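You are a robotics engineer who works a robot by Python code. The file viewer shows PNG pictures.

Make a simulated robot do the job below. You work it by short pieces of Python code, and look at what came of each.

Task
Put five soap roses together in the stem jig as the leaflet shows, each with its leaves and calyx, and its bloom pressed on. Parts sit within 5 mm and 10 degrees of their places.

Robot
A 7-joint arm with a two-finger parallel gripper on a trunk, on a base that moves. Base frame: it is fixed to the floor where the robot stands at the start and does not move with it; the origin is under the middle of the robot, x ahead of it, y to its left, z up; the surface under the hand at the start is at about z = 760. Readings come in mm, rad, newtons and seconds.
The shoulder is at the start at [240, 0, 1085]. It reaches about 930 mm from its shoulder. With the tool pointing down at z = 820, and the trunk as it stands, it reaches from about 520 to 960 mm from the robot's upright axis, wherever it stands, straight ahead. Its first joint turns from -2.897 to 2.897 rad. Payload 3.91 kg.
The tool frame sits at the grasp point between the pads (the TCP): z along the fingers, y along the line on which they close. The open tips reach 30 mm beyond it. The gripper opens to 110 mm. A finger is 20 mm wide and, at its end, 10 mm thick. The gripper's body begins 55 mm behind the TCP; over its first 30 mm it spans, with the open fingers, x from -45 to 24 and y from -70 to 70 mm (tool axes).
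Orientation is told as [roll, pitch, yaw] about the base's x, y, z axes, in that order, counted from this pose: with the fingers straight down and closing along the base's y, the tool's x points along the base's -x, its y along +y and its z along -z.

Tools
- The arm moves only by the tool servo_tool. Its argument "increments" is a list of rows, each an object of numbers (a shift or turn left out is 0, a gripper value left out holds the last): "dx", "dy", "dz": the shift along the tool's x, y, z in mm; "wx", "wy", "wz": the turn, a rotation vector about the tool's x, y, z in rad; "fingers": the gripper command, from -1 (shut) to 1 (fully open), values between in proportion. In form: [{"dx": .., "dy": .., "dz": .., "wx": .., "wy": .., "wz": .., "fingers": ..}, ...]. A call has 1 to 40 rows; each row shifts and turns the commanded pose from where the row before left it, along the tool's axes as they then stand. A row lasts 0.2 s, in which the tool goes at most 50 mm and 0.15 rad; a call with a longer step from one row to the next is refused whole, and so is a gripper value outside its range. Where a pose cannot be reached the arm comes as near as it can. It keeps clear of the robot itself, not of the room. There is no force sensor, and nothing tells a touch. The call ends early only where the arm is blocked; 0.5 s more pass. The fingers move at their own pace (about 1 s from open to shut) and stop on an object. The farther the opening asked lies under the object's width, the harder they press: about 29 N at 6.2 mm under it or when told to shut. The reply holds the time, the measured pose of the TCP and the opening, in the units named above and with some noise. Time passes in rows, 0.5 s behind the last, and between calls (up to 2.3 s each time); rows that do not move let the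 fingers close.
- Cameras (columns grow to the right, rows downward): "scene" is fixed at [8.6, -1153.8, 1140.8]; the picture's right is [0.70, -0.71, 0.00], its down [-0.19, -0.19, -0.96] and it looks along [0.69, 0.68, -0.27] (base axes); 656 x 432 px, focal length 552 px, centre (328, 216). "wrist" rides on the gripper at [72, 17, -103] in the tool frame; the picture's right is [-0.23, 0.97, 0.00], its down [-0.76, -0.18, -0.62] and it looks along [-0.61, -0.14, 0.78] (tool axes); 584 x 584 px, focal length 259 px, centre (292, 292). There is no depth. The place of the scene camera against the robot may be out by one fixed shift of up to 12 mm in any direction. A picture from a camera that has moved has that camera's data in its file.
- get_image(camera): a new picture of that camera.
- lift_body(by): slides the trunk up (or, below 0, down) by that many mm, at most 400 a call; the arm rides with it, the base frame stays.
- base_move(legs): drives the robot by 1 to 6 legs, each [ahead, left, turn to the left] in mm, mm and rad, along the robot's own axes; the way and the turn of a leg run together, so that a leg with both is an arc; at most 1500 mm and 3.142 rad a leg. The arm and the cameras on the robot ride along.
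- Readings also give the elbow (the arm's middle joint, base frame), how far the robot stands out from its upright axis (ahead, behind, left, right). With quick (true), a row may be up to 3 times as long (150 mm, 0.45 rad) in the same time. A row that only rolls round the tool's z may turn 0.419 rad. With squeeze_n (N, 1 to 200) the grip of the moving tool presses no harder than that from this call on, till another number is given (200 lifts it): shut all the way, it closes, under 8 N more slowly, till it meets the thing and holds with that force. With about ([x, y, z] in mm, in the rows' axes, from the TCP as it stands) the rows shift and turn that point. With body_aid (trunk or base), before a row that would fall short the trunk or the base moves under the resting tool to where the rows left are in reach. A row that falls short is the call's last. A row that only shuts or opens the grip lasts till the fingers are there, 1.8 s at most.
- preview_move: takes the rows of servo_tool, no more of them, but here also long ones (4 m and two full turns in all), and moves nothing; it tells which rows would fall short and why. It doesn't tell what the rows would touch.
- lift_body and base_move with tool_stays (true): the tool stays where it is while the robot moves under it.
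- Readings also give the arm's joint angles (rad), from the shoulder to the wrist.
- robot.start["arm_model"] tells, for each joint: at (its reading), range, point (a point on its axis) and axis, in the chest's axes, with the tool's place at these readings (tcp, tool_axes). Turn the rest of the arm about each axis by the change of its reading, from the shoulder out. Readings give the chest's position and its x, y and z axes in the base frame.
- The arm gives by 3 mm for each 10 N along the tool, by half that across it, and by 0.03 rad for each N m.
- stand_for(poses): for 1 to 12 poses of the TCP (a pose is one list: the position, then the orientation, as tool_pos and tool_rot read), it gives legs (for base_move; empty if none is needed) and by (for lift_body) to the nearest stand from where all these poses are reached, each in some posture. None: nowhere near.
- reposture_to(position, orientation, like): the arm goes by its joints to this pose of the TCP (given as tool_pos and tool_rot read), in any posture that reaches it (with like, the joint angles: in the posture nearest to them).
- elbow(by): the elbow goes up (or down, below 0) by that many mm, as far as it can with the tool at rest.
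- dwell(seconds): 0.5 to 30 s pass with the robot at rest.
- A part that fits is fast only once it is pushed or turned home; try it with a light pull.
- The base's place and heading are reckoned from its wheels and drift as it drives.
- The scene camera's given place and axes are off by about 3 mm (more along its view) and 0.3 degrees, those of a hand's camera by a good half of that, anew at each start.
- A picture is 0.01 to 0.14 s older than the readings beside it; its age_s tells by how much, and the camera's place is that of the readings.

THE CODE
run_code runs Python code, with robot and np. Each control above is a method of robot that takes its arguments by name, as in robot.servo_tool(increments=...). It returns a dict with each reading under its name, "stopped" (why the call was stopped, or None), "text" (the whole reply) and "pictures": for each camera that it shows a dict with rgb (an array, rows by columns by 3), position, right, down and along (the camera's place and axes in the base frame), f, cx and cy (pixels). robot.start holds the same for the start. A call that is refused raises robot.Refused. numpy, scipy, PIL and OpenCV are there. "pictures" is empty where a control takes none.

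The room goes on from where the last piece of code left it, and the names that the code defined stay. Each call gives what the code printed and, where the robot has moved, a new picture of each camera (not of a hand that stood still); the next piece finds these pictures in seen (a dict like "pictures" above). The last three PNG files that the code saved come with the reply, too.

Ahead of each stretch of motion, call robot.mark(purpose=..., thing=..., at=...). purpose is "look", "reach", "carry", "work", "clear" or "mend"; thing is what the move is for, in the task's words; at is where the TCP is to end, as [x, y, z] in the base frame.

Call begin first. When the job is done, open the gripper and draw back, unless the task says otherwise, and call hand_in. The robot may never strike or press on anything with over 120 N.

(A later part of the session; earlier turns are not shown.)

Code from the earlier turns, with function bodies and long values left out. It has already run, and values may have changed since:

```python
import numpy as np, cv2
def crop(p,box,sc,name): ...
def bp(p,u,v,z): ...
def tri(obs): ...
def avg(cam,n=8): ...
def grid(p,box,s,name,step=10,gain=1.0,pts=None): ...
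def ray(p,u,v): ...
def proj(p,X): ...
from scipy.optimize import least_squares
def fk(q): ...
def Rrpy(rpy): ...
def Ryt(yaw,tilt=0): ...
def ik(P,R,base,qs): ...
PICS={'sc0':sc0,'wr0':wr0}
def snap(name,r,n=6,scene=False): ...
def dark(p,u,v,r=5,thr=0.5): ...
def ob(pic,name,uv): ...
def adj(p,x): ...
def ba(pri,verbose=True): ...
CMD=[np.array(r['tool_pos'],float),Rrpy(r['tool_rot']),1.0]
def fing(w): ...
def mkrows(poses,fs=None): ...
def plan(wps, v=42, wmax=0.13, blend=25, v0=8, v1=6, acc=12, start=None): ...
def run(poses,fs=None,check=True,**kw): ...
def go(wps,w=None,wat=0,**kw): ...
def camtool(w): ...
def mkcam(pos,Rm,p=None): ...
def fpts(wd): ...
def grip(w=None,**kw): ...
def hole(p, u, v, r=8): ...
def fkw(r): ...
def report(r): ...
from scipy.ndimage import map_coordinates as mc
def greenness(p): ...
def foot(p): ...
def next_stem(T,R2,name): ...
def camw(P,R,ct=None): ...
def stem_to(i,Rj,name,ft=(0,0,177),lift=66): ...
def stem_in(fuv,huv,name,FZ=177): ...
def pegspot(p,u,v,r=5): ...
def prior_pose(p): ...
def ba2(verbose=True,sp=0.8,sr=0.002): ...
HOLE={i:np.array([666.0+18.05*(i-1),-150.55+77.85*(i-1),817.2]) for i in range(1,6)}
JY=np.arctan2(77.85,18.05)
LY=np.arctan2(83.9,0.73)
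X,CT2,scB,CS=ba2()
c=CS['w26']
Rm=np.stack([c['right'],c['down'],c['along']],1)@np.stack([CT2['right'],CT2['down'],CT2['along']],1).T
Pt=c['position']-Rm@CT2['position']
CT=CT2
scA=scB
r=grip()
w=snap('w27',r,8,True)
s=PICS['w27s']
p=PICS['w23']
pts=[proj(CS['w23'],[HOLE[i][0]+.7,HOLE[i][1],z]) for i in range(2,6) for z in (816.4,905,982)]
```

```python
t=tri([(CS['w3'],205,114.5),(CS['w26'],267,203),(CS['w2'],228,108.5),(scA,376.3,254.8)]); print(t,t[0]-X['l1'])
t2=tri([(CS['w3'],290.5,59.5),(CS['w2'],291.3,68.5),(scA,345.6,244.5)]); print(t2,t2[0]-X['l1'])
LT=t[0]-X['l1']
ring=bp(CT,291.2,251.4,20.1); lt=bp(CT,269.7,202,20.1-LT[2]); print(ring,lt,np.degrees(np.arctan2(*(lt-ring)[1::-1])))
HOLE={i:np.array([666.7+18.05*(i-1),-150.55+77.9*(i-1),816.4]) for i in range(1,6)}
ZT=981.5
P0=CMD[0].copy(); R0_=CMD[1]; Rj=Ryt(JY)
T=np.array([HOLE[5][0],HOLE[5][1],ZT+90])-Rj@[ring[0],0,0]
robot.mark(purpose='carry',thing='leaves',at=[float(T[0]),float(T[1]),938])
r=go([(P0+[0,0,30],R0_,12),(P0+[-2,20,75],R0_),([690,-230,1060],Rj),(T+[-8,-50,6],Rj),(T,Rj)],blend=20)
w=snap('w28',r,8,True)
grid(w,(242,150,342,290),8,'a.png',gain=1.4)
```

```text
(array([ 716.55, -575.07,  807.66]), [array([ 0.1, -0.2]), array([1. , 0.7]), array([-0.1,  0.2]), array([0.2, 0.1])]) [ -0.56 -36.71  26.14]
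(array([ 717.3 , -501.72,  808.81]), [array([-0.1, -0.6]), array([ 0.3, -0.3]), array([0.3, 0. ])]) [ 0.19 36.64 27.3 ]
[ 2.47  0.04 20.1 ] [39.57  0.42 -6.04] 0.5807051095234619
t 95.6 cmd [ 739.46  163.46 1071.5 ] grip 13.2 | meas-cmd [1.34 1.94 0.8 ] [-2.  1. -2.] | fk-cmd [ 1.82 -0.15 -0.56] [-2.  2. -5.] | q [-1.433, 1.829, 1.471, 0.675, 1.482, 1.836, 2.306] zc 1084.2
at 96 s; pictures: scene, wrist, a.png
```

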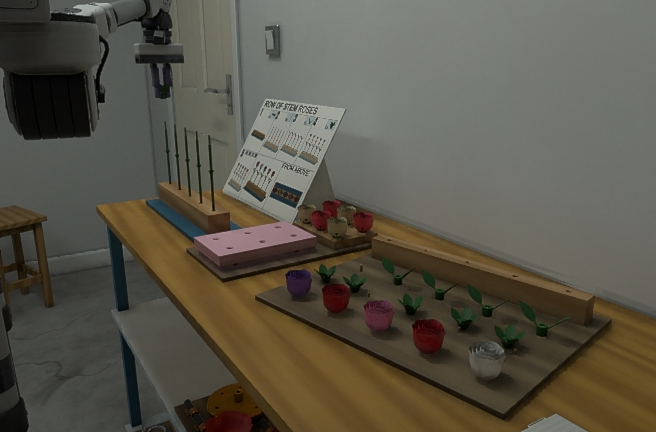

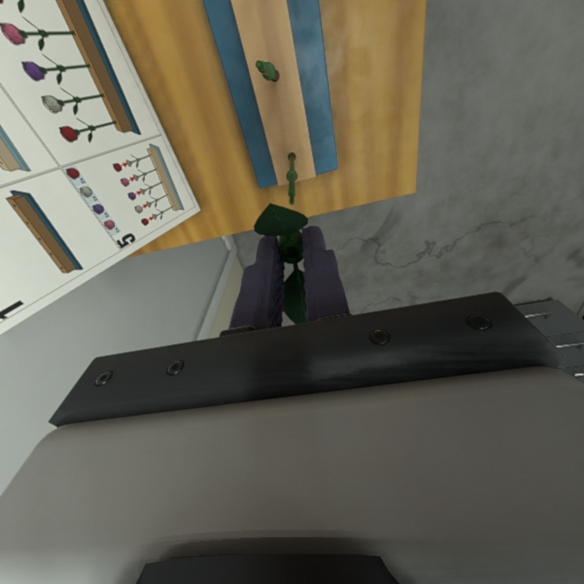

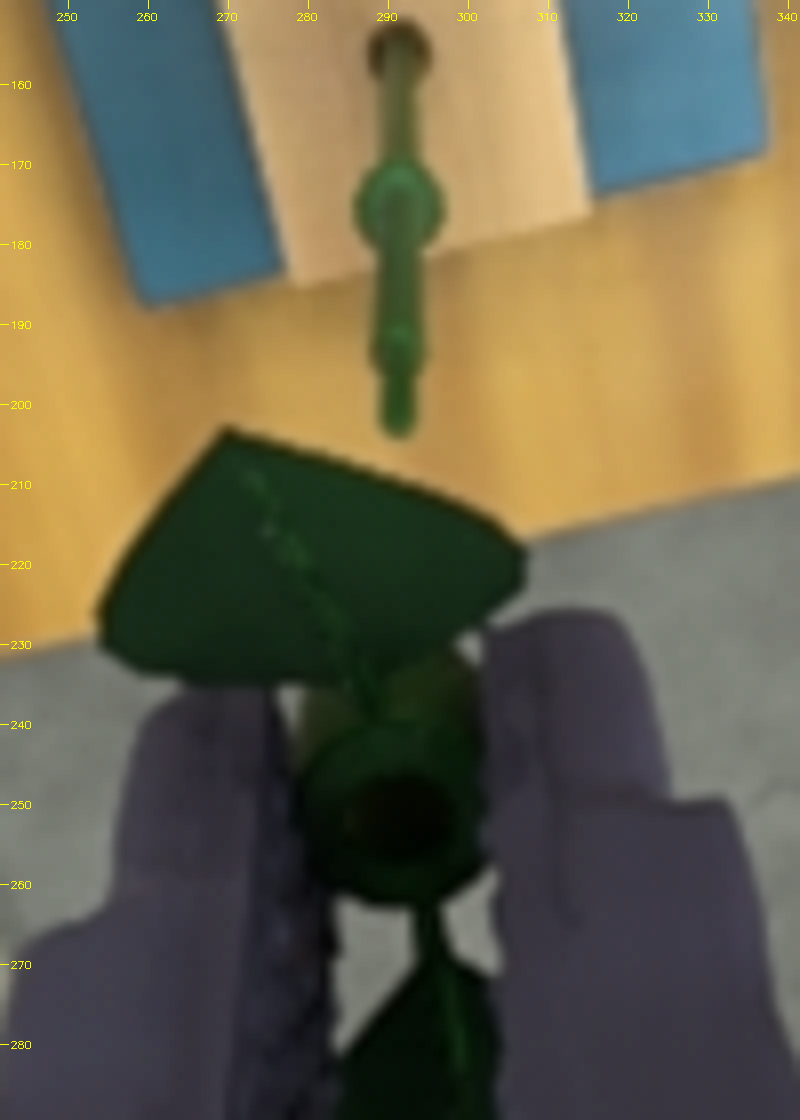

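```python
for uv,z in [((291.4,156),255.1),((291.4,175.5),166.9),((291.3,193.6),112),((291.3,202.2),91)]: print(bp(CT,*uv,z))
print('ring',bp(CT,291.5,251.6,20.1))
grid(w,(242,45,292,95),16,'a.png',gain=1.2,step=5)
grid(w,(272,232,312,272),20,'b.png',gain=4,step=5)
```

```text
[  3.79   0.42 255.1 ]
[  3.53   0.38 166.9 ]
[  3.72   0.35 112.  ]
[ 4.1   0.45 91.  ]
ring [ 2.31  0.18 20.1 ]
at 96 s; pictures: a.png, b.png
```

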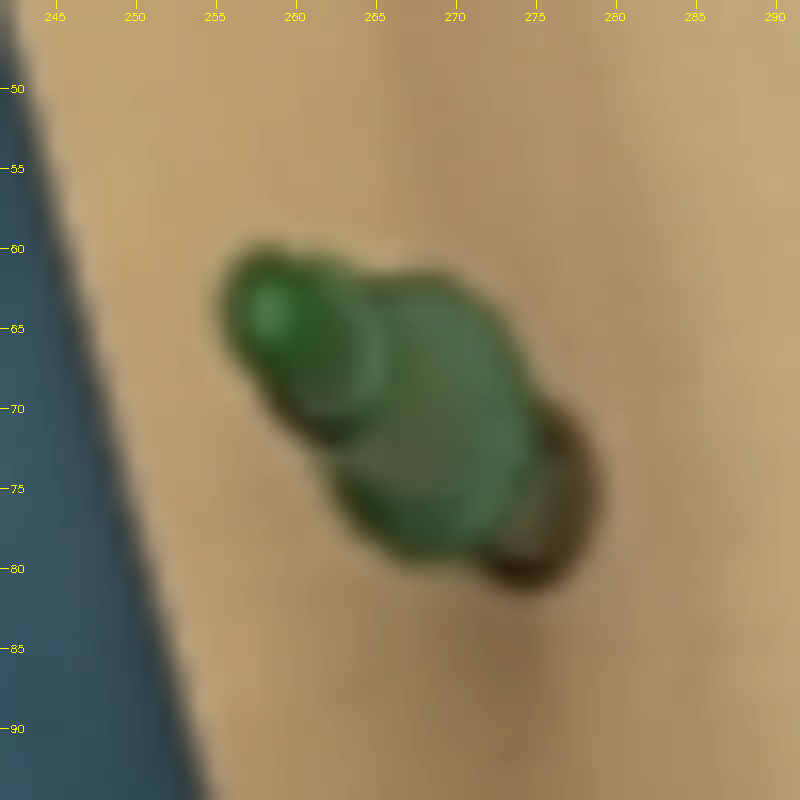

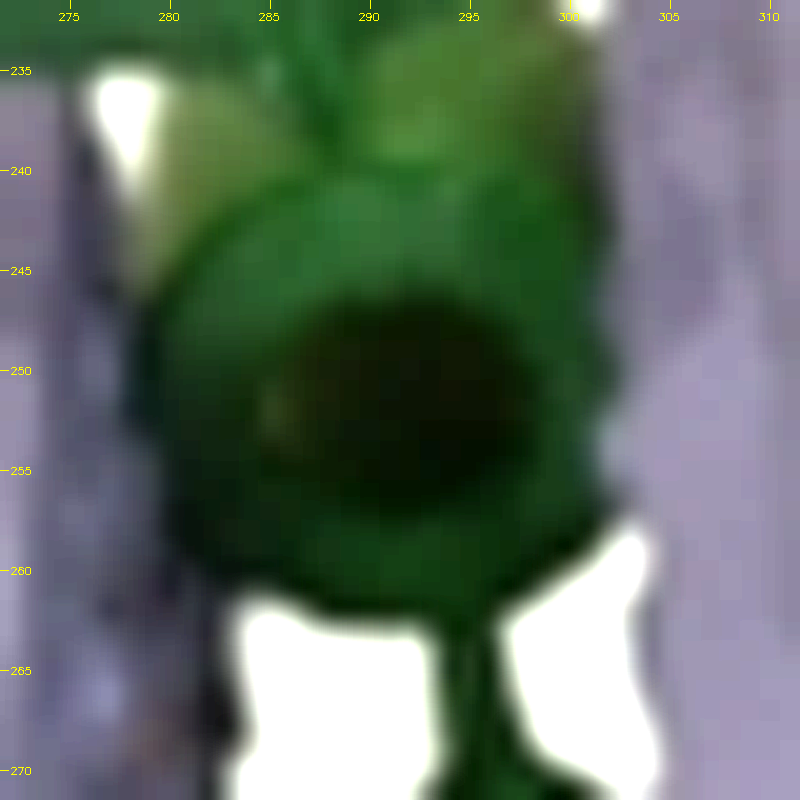

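```python
d=CMD[1]@np.array([1.5,0.2,0]); T=CMD[0]+d; T[2]=1019
r=go([(T+[0,0,15],CMD[1],18),(T,CMD[1],10)],blend=4,v1=4)
w=snap('w29',r,8,True)
grid(w,(242,150,342,290),7,'a.png',gain=1.4,pts=[proj(CT,[2.3,0.2,z]) for z in (202.6,114.4)])
grid(w,(225,35,295,105),11,'b.png',gain=1.2,step=5)
grid(PICS['w29s'],(145,100,185,160),14,'c.png',gain=1.8,step=5)
```

```text
t 97.0 cmd [ 738.92  162.04 1019.  ] grip 13.2 | meas-cmd [0.98 1.06 0.2 ] [-2.  1. -2.] | fk-cmd [ 2.21  0.12 -0.31] [ 0.  2. -4.] | q [-1.497, 1.756, 1.485, 0.815, 1.494, 1.761, 2.239] zc 1084.2
at 97 s; pictures: scene, wrist, a.png, b.png, c.png
```

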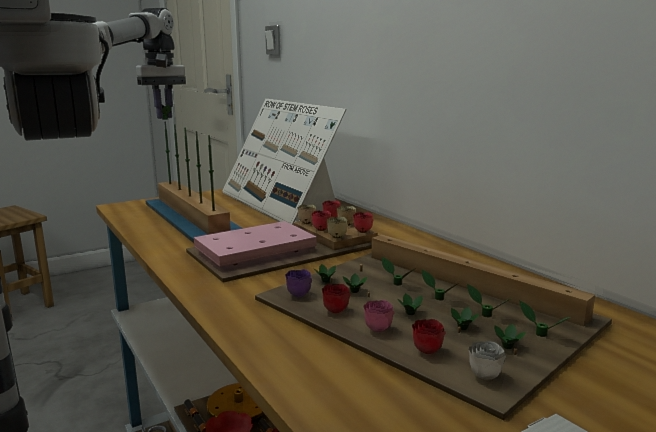

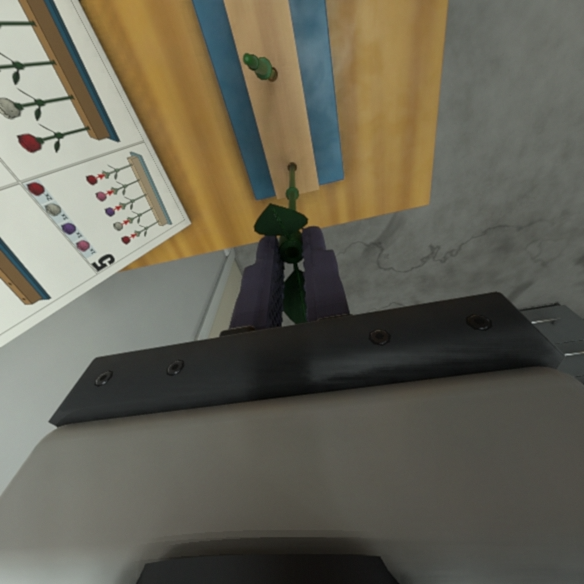

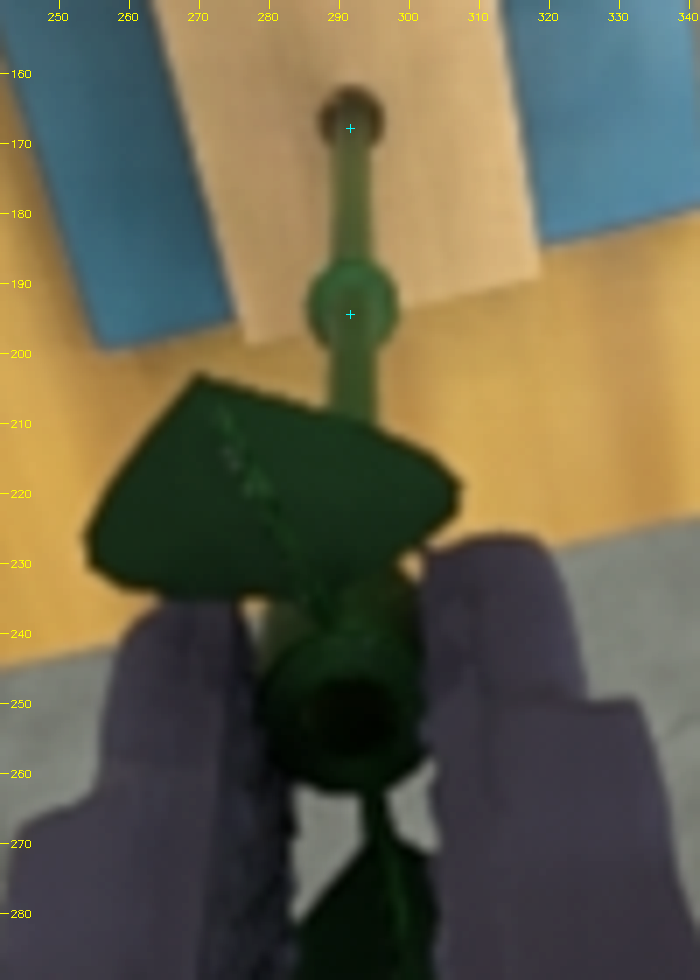

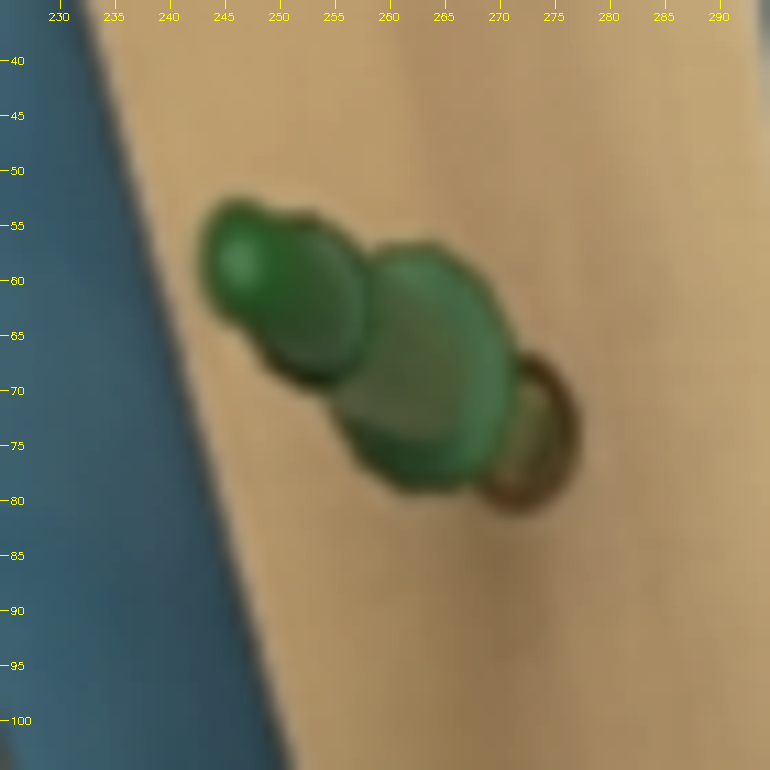

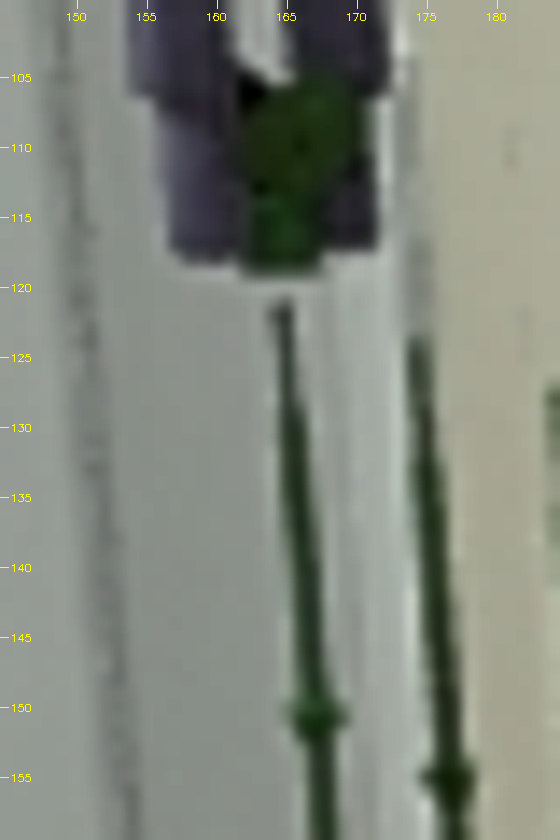

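```python
print(bp(CT,258.2,63.9,90),bp(CT,246.3,58.3,37.7))
print(bp(CT,291.8,166.6,202.8),bp(CT,292,193.2,114.6))
print(bp(CT,267.9,70.6,166.9),bp(CT,262.6,67.9,114.6))
```

```text
[84.65  0.21 90.  ] [83.8   0.37 37.7 ]
[  3.36   0.78 202.8 ] [  3.09   0.8  114.6 ]
[ 84.34   0.1  166.9 ] [ 83.86   0.31 114.6 ]
at 97 s; pictures: none, as the robot has not moved
```

```python
robot.mark(purpose='work',thing='leaves',at=[739,161,938])
T=CMD[0]+CMD[1]@np.array([0.8,0.45,0])
r=go([(T+[0,0,-2],CMD[1],3),(T+[0,0,-22],CMD[1],5)],blend=0.6,v0=2,v1=4)
w=snap('w30',r,8,True)
grid(w,(262,190,322,290),10,'a.png',gain=2.5,step=5)
print(bp(CT,*pegspot(w,240,55),15.5) if 0 else '')
```

```text
t 98.4 cmd [738.31 161.36 997.  ] grip 13.2 | meas-cmd [2.59 1.04 0.9 ] [-2.  1. -2.] | fk-cmd [ 1.41  0.14 -0.14] [-1.  1. -3.] | q [-1.52, 1.726, 1.494, 0.862, 1.501, 1.731, 2.217] zc 1084.2
at 98 s; pictures: scene, wrist, a.png
```

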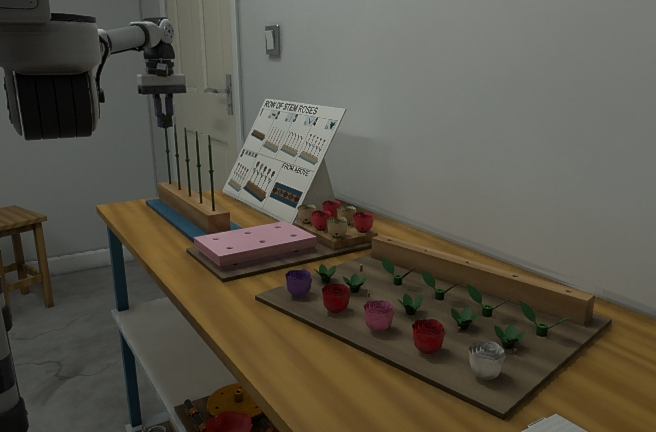

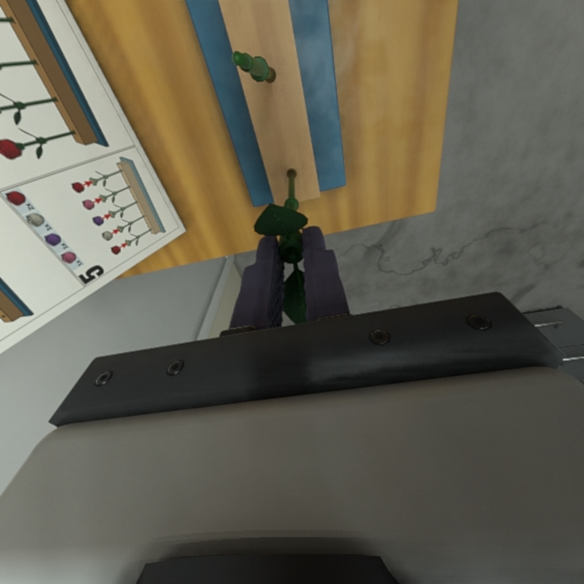

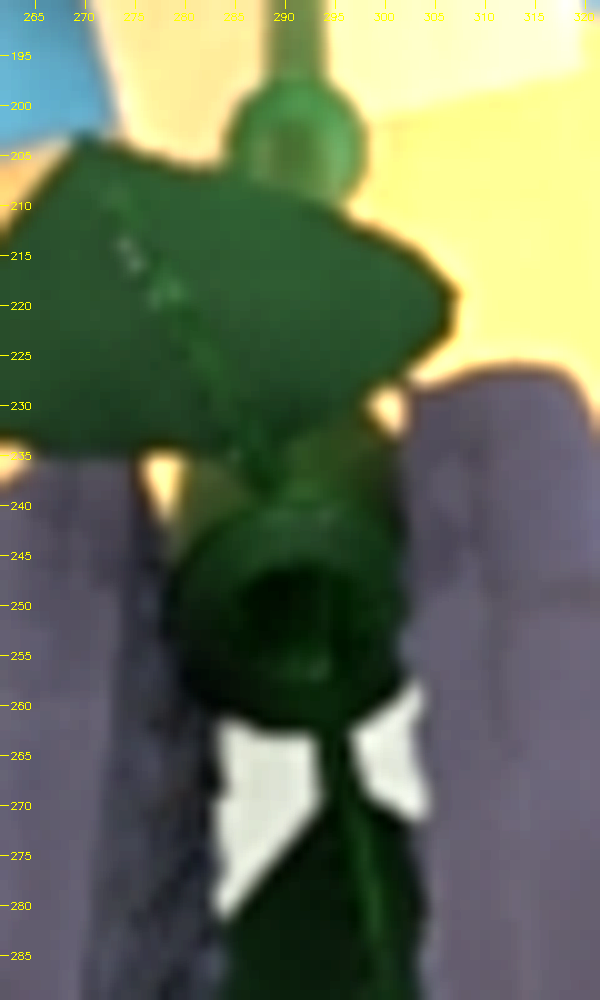

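```python
def give(r): return fkw(r)[0][2]-CMD[0][2]
g0=give(r)
r=go([(CMD[0]+[0,0,-10],CMD[1])],v=4,v0=3,v1=4)
w=snap('w31',r,6,True); grid(w,(262,190,322,290),8,'a.png',gain=2.5,step=5)
print('give',give(r)-g0)
if give(r)-g0<1.5:
    r=go([([CMD[0][0],CMD[0][1],943],CMD[1],11),([CMD[0][0],CMD[0][1],936],CMD[1],3.5)],blend=2,v0=4,v1=3)
    print('give',give(r)-g0)
    w=snap('w32',r,6,True); grid(w,(252,170,332,330),6,'b.png',gain=2.0,step=5)
    grid(PICS['w32s'],(145,120,195,190),14,'c.png',gain=1.8,step=5)
```

```text
t 99.4 cmd [738.31 161.36 987.  ] grip 13.2 | meas-cmd [2.69 1.54 0.2 ] [-2.  1. -2.] | fk-cmd [ 1.4   0.14 -2.09] [-3.  3. -2.] | q [-1.525, 1.71, 1.501, 0.874, 1.506, 1.717, 2.211] zc 1084.2 
give -1.956067955172898
t 101.1 cmd [738.31 161.36 936.  ] grip 13.2 | meas-cmd [1.99 0.94 2.6 ] [1. 2. 0.] | fk-cmd [1.79 0.21 2.05] [ 0.  2. -2.] | q [-1.545, 1.648, 1.531, 0.922, 1.534, 1.651, 2.19] zc 1084.4 
give 2.182449249058891
at 101 s; pictures: scene, wrist, a.png, b.png, c.png
```

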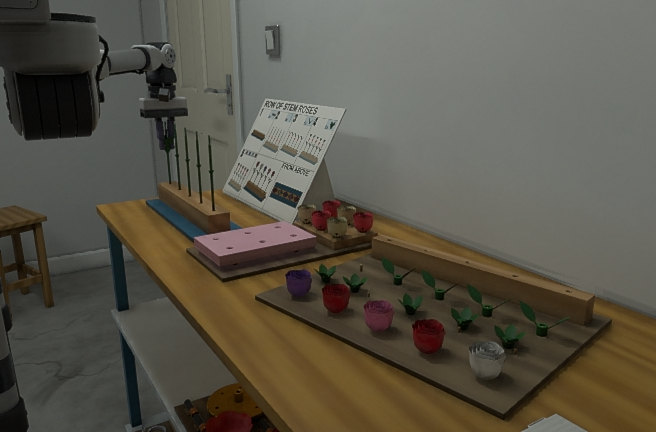

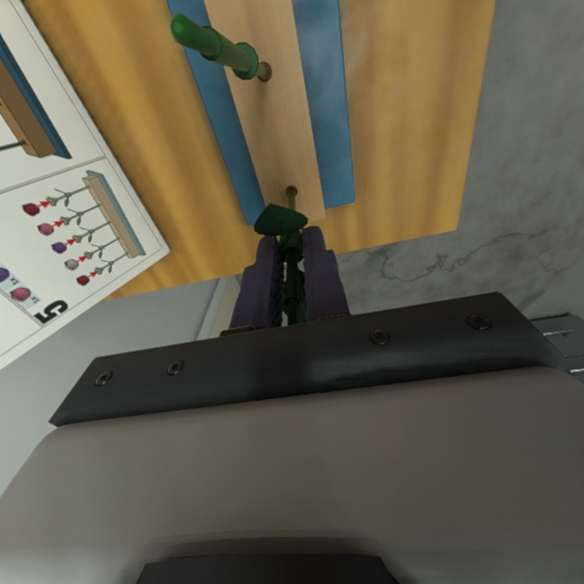

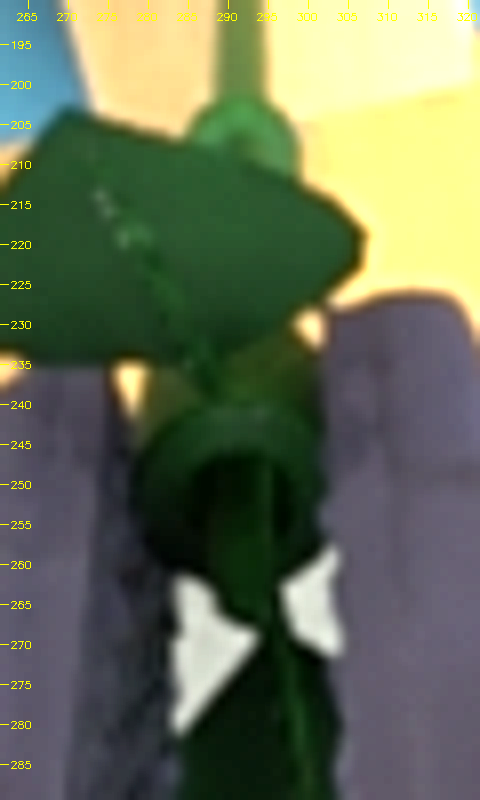

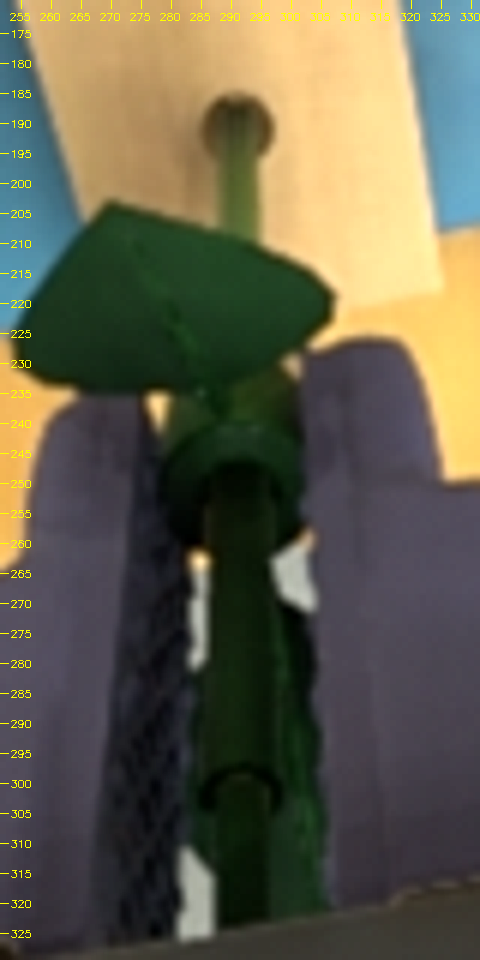

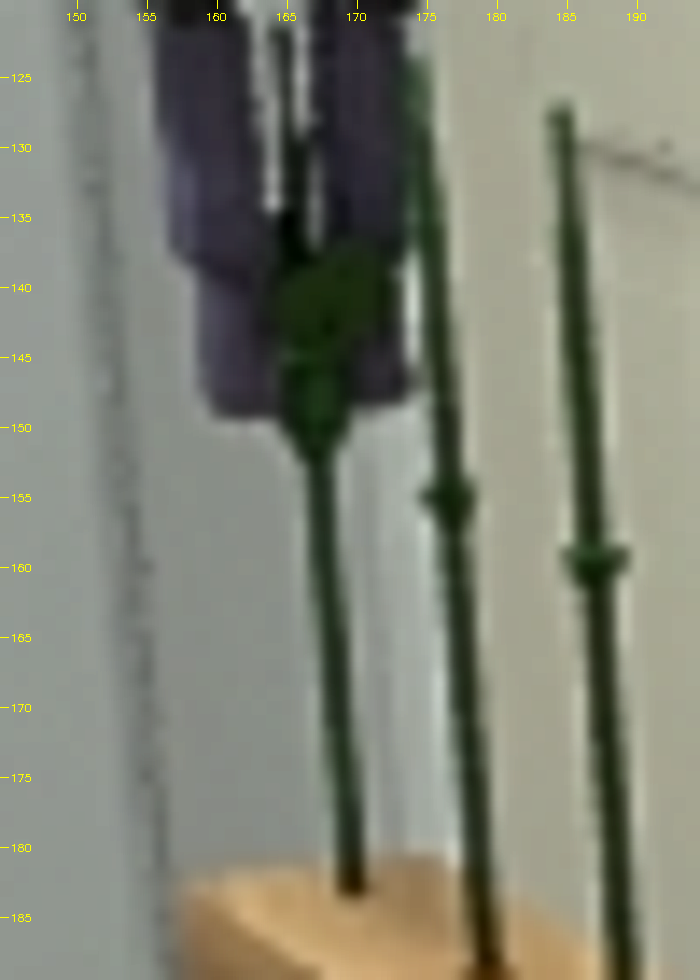

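```python
LEAF={i:X['l%d'%i].copy() for i in range(1,6)}
r=go([(CMD[0]+[0,0,-1.5],CMD[1])],v=3)
def next_leaf(i,name,off=(-0.6,-1.5)):
    P0=CMD[0].copy(); R0_=CMD[1]
    robot.mark(purpose='clear',thing='leaves',at=[float(P0[0]),float(P0[1]),1025])
    r=grip(34); wa=snap(name+'a',r,4,True)
    T=np.array([LEAF[i][0]+off[0],LEAF[i][1]+off[1],801.5]); RL=Ryt(LY)
    robot.mark(purpose='reach',thing='leaves',at=T.tolist())
    wps=[([P0[0],P0[1],1020],R0_,25),([P0[0]-7,P0[1]-30,1036],R0_)]
    if P0[1]>-120: wps+=[([668,-190,1034],Ryt((JY+LY)/2))]
    r=go(wps+[(T+[-2,18,85],RL),(T+[0,0,50],RL,25),(T,RL,14)],blend=14)
    w=snap(name,r,6,True)
    grid(wa,(242,170,342,330),5,'a.png',gain=1.6)
    grid(w,(252,190,332,290),9,'b.png',gain=2.2,step=5,pts=[proj(CT,[0,0,20])])
    grid(PICS[name+'s'],(145,110,235,220),9,'c.png',gain=1.7)
    return w
w=next_leaf(2,'w33')
```

```text
t 101.4 cmd [738.31 161.36 934.5 ] grip 13.2 | meas-cmd [1.89 0.94 4.  ] [ 0.  1. -3.] | fk-cmd [1.44 0.34 3.44] [ 0.  2. -2.] | q [-1.546, 1.648, 1.531, 0.923, 1.534, 1.651, 2.19] zc 1084.3 
t 102.3 cmd [738.31 161.36 934.5 ] grip 34.0 | meas-cmd [0.49 1.04 0.7 ] [ 0.  1. -1.] | fk-cmd [ 1.62  0.03 -1.34] [ 2.  2. -2.] | q [-1.548, 1.642, 1.534, 0.929, 1.538, 1.644, 2.187] zc 1084.1 
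t 108.6 cmd [ 715.26 -624.03  801.5 ] grip 34.0 | meas-cmd [ 0.14  0.63 -0.6 ] [ 2.  1. -0.] | fk-cmd [ 0.88 -0.73 -1.02] [-0.  0. -2.] | q [-0.497, 1.663, 1.85, 1.773, 1.534, 1.279, 0.093] zc 1084.2
at 109 s; pictures: scene, wrist, a.png, b.png, c.png
```

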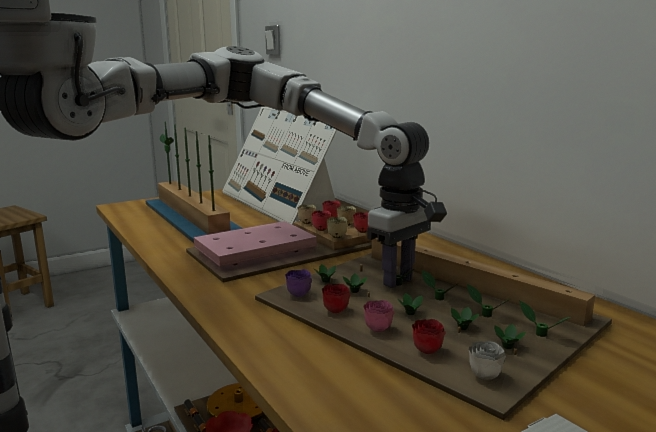

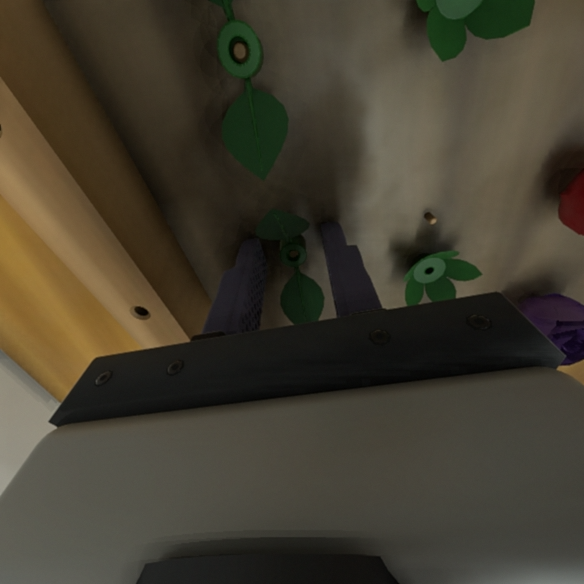

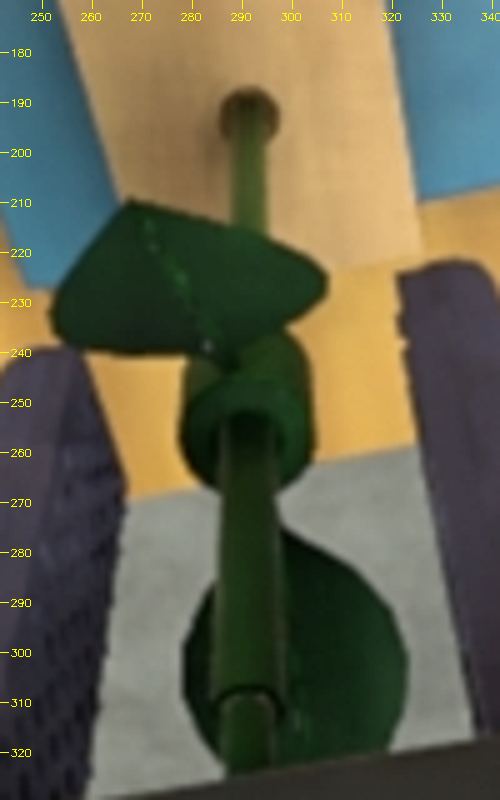

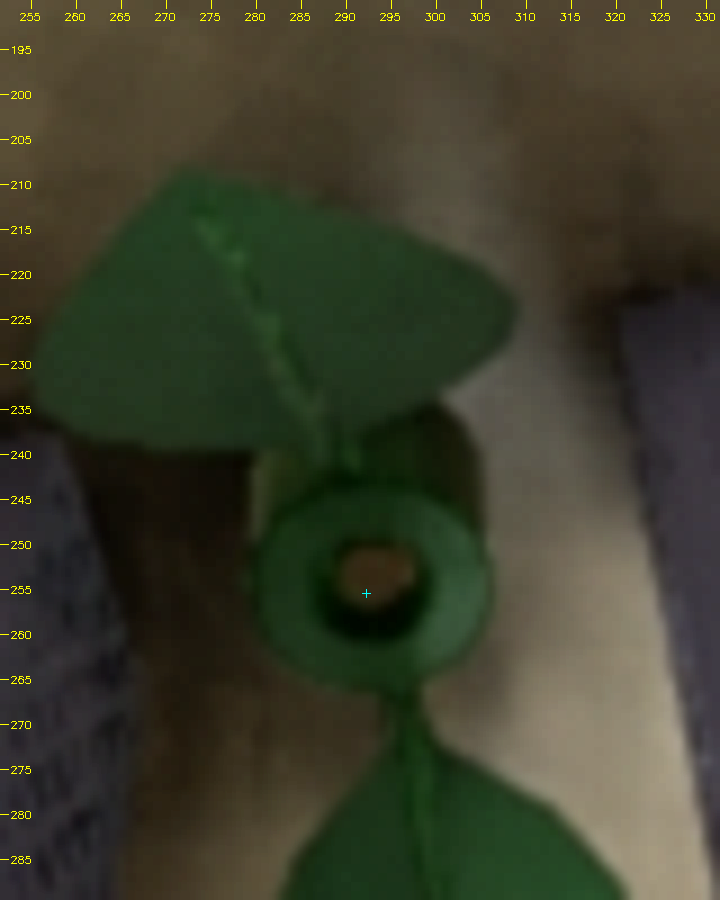

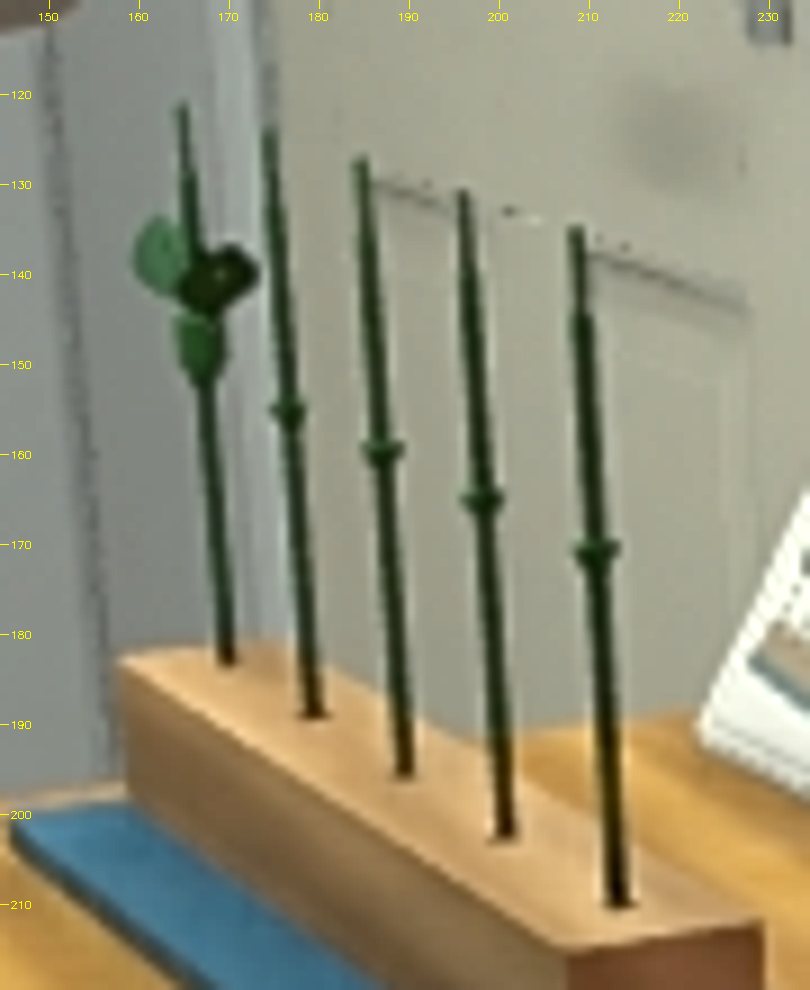

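```python
def tipdet(p,u0=291.5,v0=190,v1=214):
    g=p['f32'][...,0]; us=[]
    for v in range(v0+6,v0+11):
        row=g[v,int(u0)-8:int(u0)+10]; bg=np.linspace(row[:2].mean(),row[-2:].mean(),len(row)); d=np.clip(bg-row,0,None); d=np.clip(d-0.4*d.max(),0,None); us.append(int(u0)-8+(d*np.arange(len(d))).sum()/d.sum())
    u=np.mean(us); s=np.arange(v0+6,v1,0.1); pr=mc(g,[s,np.full_like(s,u)],order=1); lo=np.median(pr[:20]); hi=pr.max(); i=np.argmax(pr>(lo+hi)/2)
    return float(u),float(s[i])
print(tipdet(PICS['w28']))
def leaf_to(j,name,rx=0.3):
    r=grip()
    P0=CMD[0].copy(); R0_=CMD[1]; Rj=Ryt(JY)
    T=np.array([HOLE[j][0]-0.9,HOLE[j][1]-1.3,ZT+91])-Rj@[rx,0,0]
    robot.mark(purpose='carry',thing='leaves',at=[float(T[0]),float(T[1]),938])
    wps=[(P0+[0,0,30],R0_,12),(P0+[-2,20,75],R0_)]
    wps+=[([680,-230,1060],Rj),(T+[-8,-50,6],Rj),(T,Rj)] if j>1 else [(T+[2,-50,4],Rj),(T,Rj)]
    r=go(wps,blend=20)
    w=snap(name,r,10,True); t=tipdet(w); print('tip end',t)
    grid(w,(262,145,322,225),11,'a.png',gain=1.2,step=5,pts=[t])
    grid(w,(272,234,312,274),20,'b.png',gain=4,step=5)
    return w,t
w,t=leaf_to(4,'w34')
```

```text
(291.32525483271473, 204.19999999999953)
t 109.4 cmd [ 715.26 -624.03  801.5 ] grip 13.1 | meas-cmd [-0.26  0.43 -0.6 ] [ 2.  1. -0.] | fk-cmd [ 0.05 -0.85 -1.06] [-0.  1. -2.] | q [-0.497, 1.663, 1.85, 1.775, 1.534, 1.279, 0.091] zc 1084.2 
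t 114.7 cmd [ 720.02   82.14 1072.5 ] grip 13.0 | meas-cmd [1.48 1.86 0.4 ] [-3. -1.  1.] | fk-cmd [ 1.5   0.05 -1.44] [-2. -1.  1.] | q [-1.649, 1.834, 1.407, 1.208, 1.374, 1.812, 1.962] zc 1084.0 
tip end (291.1525260502566, 207.69999999999933)
at 115 s; pictures: scene, wrist, a.png, b.png
```

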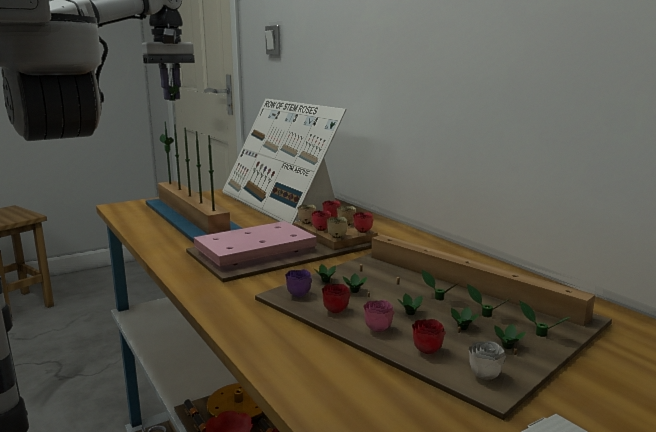

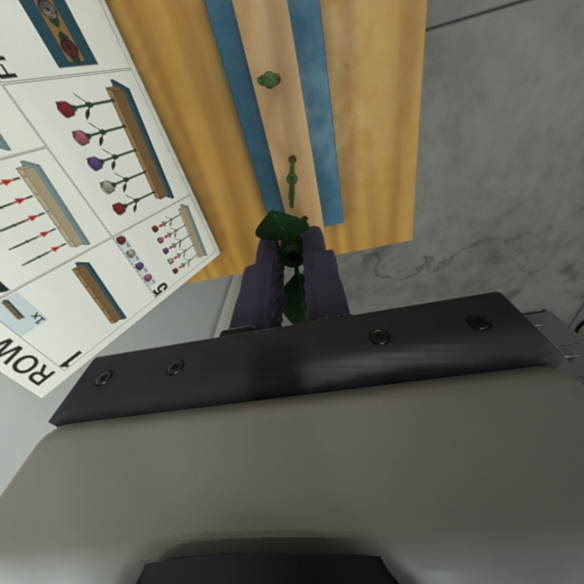

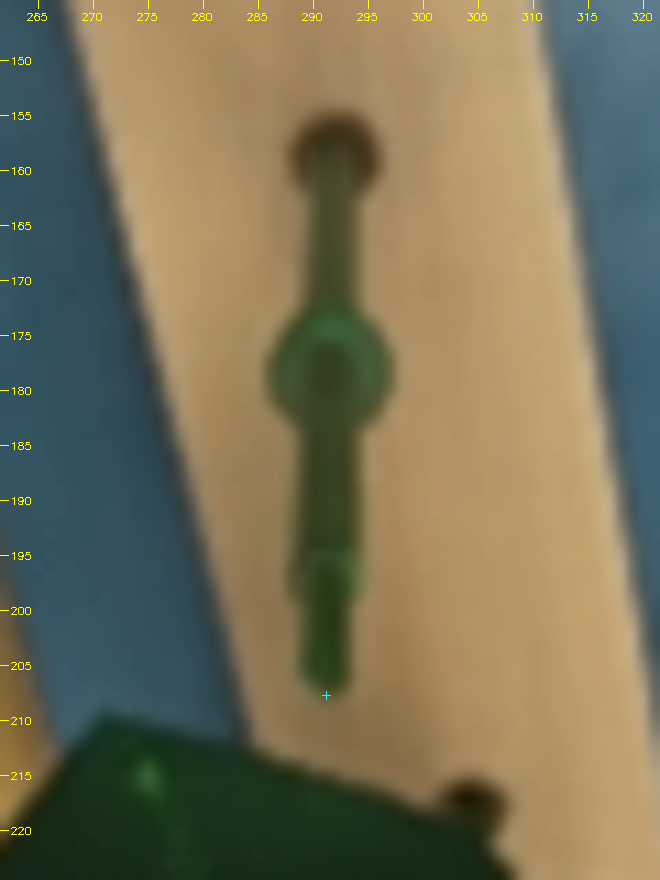

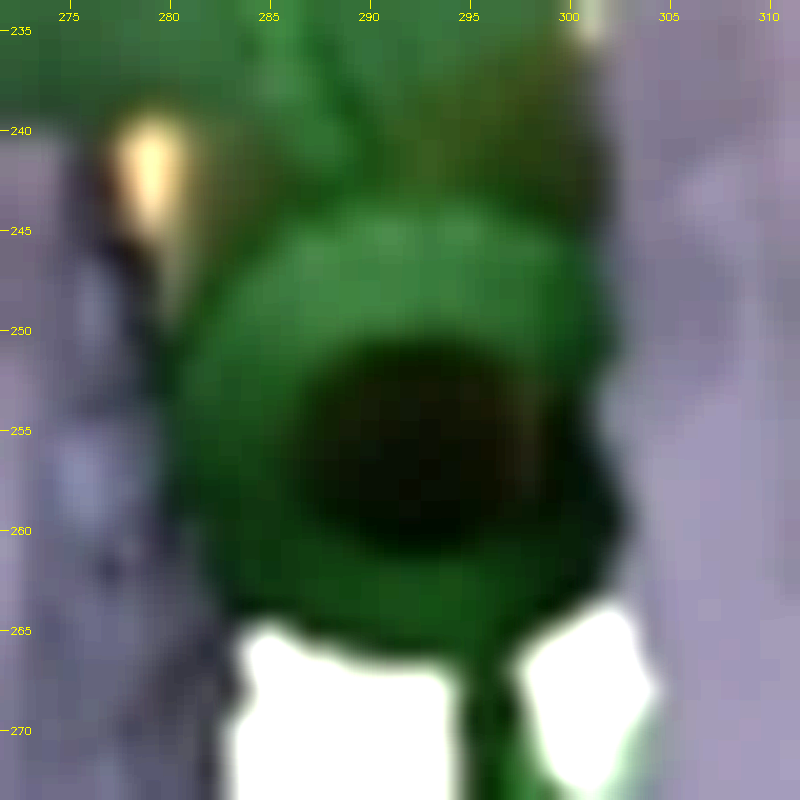

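```python
def collar(p,u,v,rad):
    # circle through the left and right edges of the collar (red channel against the wood)
    g=p['f32'][...,0]
    for it in range(3):
        pts=[]
        for a in np.radians(np.r_[np.arange(-48,49,6),180+np.arange(-48,49,6)]):
            s=np.arange(rad-2.5,rad+3.0,0.1); pr=mc(g,[v+s*np.sin(a),u+s*np.cos(a)],order=3,prefilter=False); gr=np.abs(np.gradient(pr)); i=np.argmax(gr)
            pts.append((u+s[i]*np.cos(a),v+s[i]*np.sin(a)))
        pts=np.array(pts); s=least_squares(lambda x:np.hypot(pts[:,0]-x[0],pts[:,1]-x[1])-x[2],[u,v,rad],loss='soft_l1',f_scale=0.2); u,v,rad=s.x
    return u,v,rad
print(collar(PICS['w28'],291,176,5.6),collar(PICS['w29'],291.6,194.4,6.5),collar(w,291,177,5.6))
def leaf_down(w,t,ruv,name,rz=19.8):
    P,R=CMD[0].copy(),CMD[1]; z=P[2]
    ring=bp(CT,*ruv,rz); tip=bp(CT,t[0],t[1]-2.1,z-ZT+1); c0=collar(w,*proj(CT,[tip[0],tip[1],z-904.6]),5.6); C0=bp(CT,*c0[:2],z-904.6)
    d=tip-ring; d[2]=0; d[0]-=0.2; print('ring',ring,'tip',tip,'collar',C0,'shift',d)
    want=C0-d
    T=P+R@d; T[2]=1019
    r=go([(T+[0,0,15],R,18),(T,R,10)],blend=4,v1=4)
    w2=snap(name,r,8,True); c1=collar(w2,*proj(CT,[want[0],want[1],114.4]),6.5); C1=bp(CT,*c1[:2],114.4); e=C1-want; e[2]=0; print('left',e,c1)
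    grid(w2,(262,155,322,225),8,'a.png',gain=1.2,step=5,pts=[c1[:2]])
    if np.linalg.norm(e)>2.2: raise RuntimeError('large offset')
    T=CMD[0]+R@e; g0=give(r)
    robot.mark(purpose='work',thing='leaves',at=[float(T[0]),float(T[1]),938])
    r=go([(T+[0,0,-2],R,3),(T+[0,0,-11],R,4)],blend=0.6,v0=2,v1=4)
    if give(r)-g0>2.2: raise RuntimeError('blocked at the tip')
    r=go([(T+[0,0,-32],R,5)],v0=4,v1=4)
    if give(r)-g0>2.2: raise RuntimeError('blocked at the shoulder')
    r=go([([T[0],T[1],943],R,11),([T[0],T[1],934.5],R,3.5)],blend=2,v0=4,v1=3)
    print('give',give(r)-g0)
    w3=snap(name+'b',r,6,True); grid(w3,(252,170,332,330),5,'b.png',gain=2.0,step=5)
    grid(PICS[name+'bs'],(145,110,235,220),8,'c.png',gain=1.7)
leaf_down(w,t,(292.4,255.8),'w35',rz=19.5)
```

```text
(np.float64(291.399621296349), np.float64(175.6418391811817), np.float64(5.752354061012873)) (np.float64(291.9060897369352), np.float64(193.5260953780315), np.float64(6.72944807625828)) (np.float64(291.52891195678734), np.float64(178.4249293091354), np.float64(5.800766280778661))
ring [-0.02  0.14 19.5 ] tip [ 1.25 -0.34 92.  ] collar [  0.58  -0.18 167.9 ] shift [ 1.07 -0.47  0.  ]
t 115.9 cmd [ 720.24   81.   1019.  ] grip 13.0 | meas-cmd [ 1.16  1.6  -0.5 ] [-3. -1.  1.] | fk-cmd [ 1.56  0.91 -1.21] [-3. -2.  4.] | q [-1.677, 1.763, 1.449, 1.286, 1.415, 1.738, 1.93] zc 1084.0 
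left [0.92 0.48 0.  ] (np.float64(292.70083125198505), np.float64(196.44340524562418), np.float64(6.746959586135371))
t 117.0 cmd [ 719.56   80.21 1008.  ] grip 13.0 | meas-cmd [0.74 1.69 0.8 ] [-1. -2.  1.] | fk-cmd [ 0.85  0.69 -0.75] [-2. -2.  3.] | q [-1.686, 1.749, 1.457, 1.307, 1.424, 1.724, 1.922] zc 1084.0 
t 118.3 cmd [719.56  80.21 987.  ] grip 13.0 | meas-cmd [2.44 1.59 0.7 ] [-3. -1.  1.] | fk-cmd [ 1.54  0.65 -1.09] [-4. -2.  3.] | q [-1.691, 1.721, 1.477, 1.325, 1.443, 1.696, 1.916] zc 1084.0 
t 119.9 cmd [719.56  80.21 934.5 ] grip 13.0 | meas-cmd [2.44 3.19 5.2 ] [ 0. -3.  4.] | fk-cmd [1.63 1.49 4.48] [-0. -2.  4.] | q [-1.702, 1.66, 1.527, 1.358, 1.492, 1.63, 1.904] zc 1085.5 
give 5.691185833019631
at 120 s; pictures: scene, wrist, a.png, b.png, c.png
```

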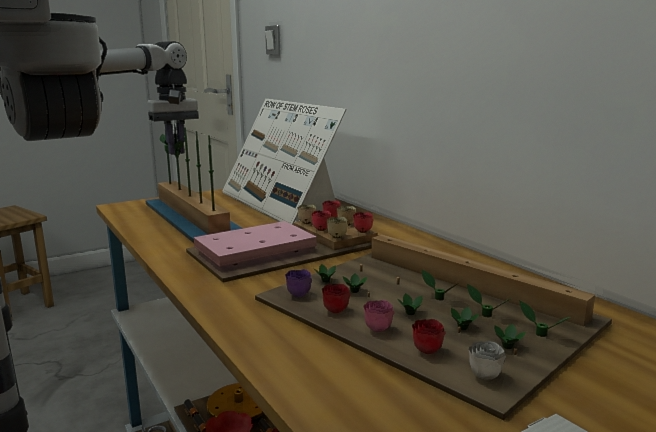

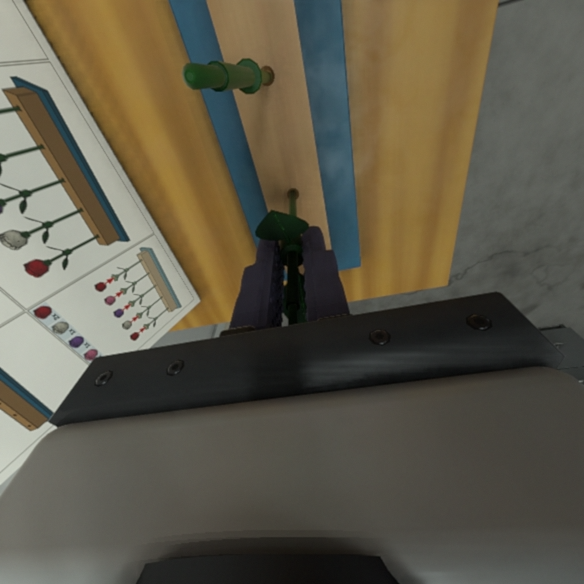

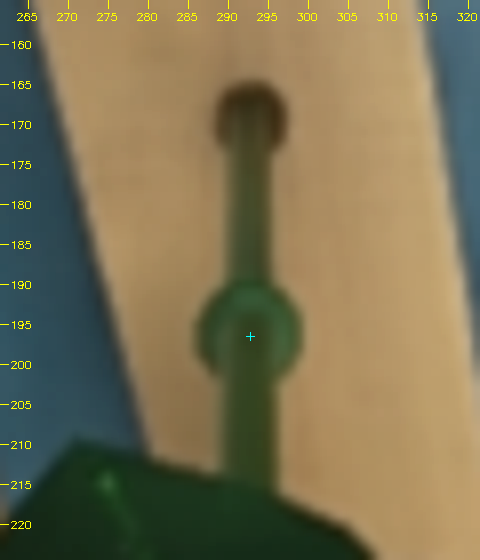

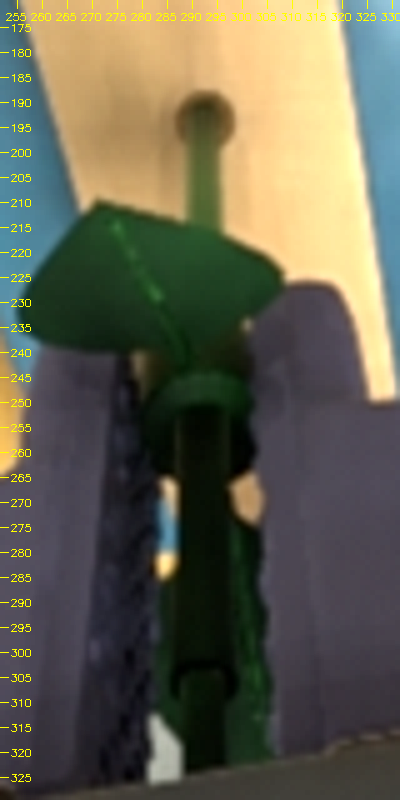

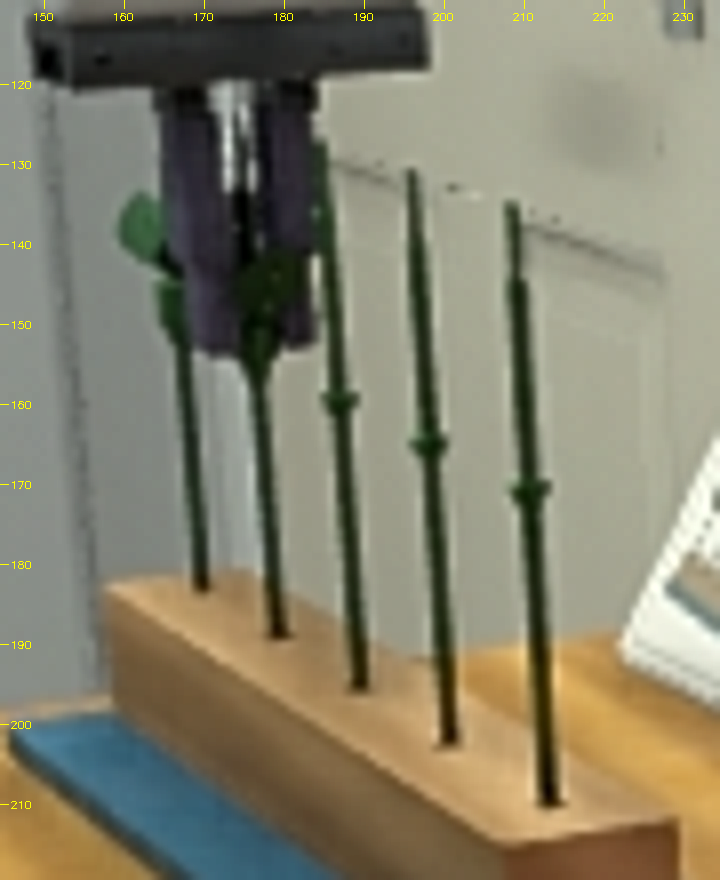

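```python
w=next_leaf(3,'w36')
```

```text
t 120.7 cmd [719.56  80.21 934.5 ] grip 34.1 | meas-cmd [ 2.14  1.39 -0.4 ] [ 0. -4. -4.] | fk-cmd [2.02 0.63 0.21] [-0. -4. -5.] | q [-1.703, 1.655, 1.531, 1.363, 1.496, 1.623, 1.909] zc 1085.2 
t 127.1 cmd [ 714.88 -707.45  801.5 ] grip 34.1 | meas-cmd [0.42 2.25 1.7 ] [-1.  1. -6.] | fk-cmd [0.   0.59 0.89] [ 0. -1. -7.] | q [-0.279, 1.639, 1.84, 1.576, 1.503, 1.302, 0.077] zc 1085.5
at 127 s; pictures: scene, wrist, a.png, b.png, c.png
```

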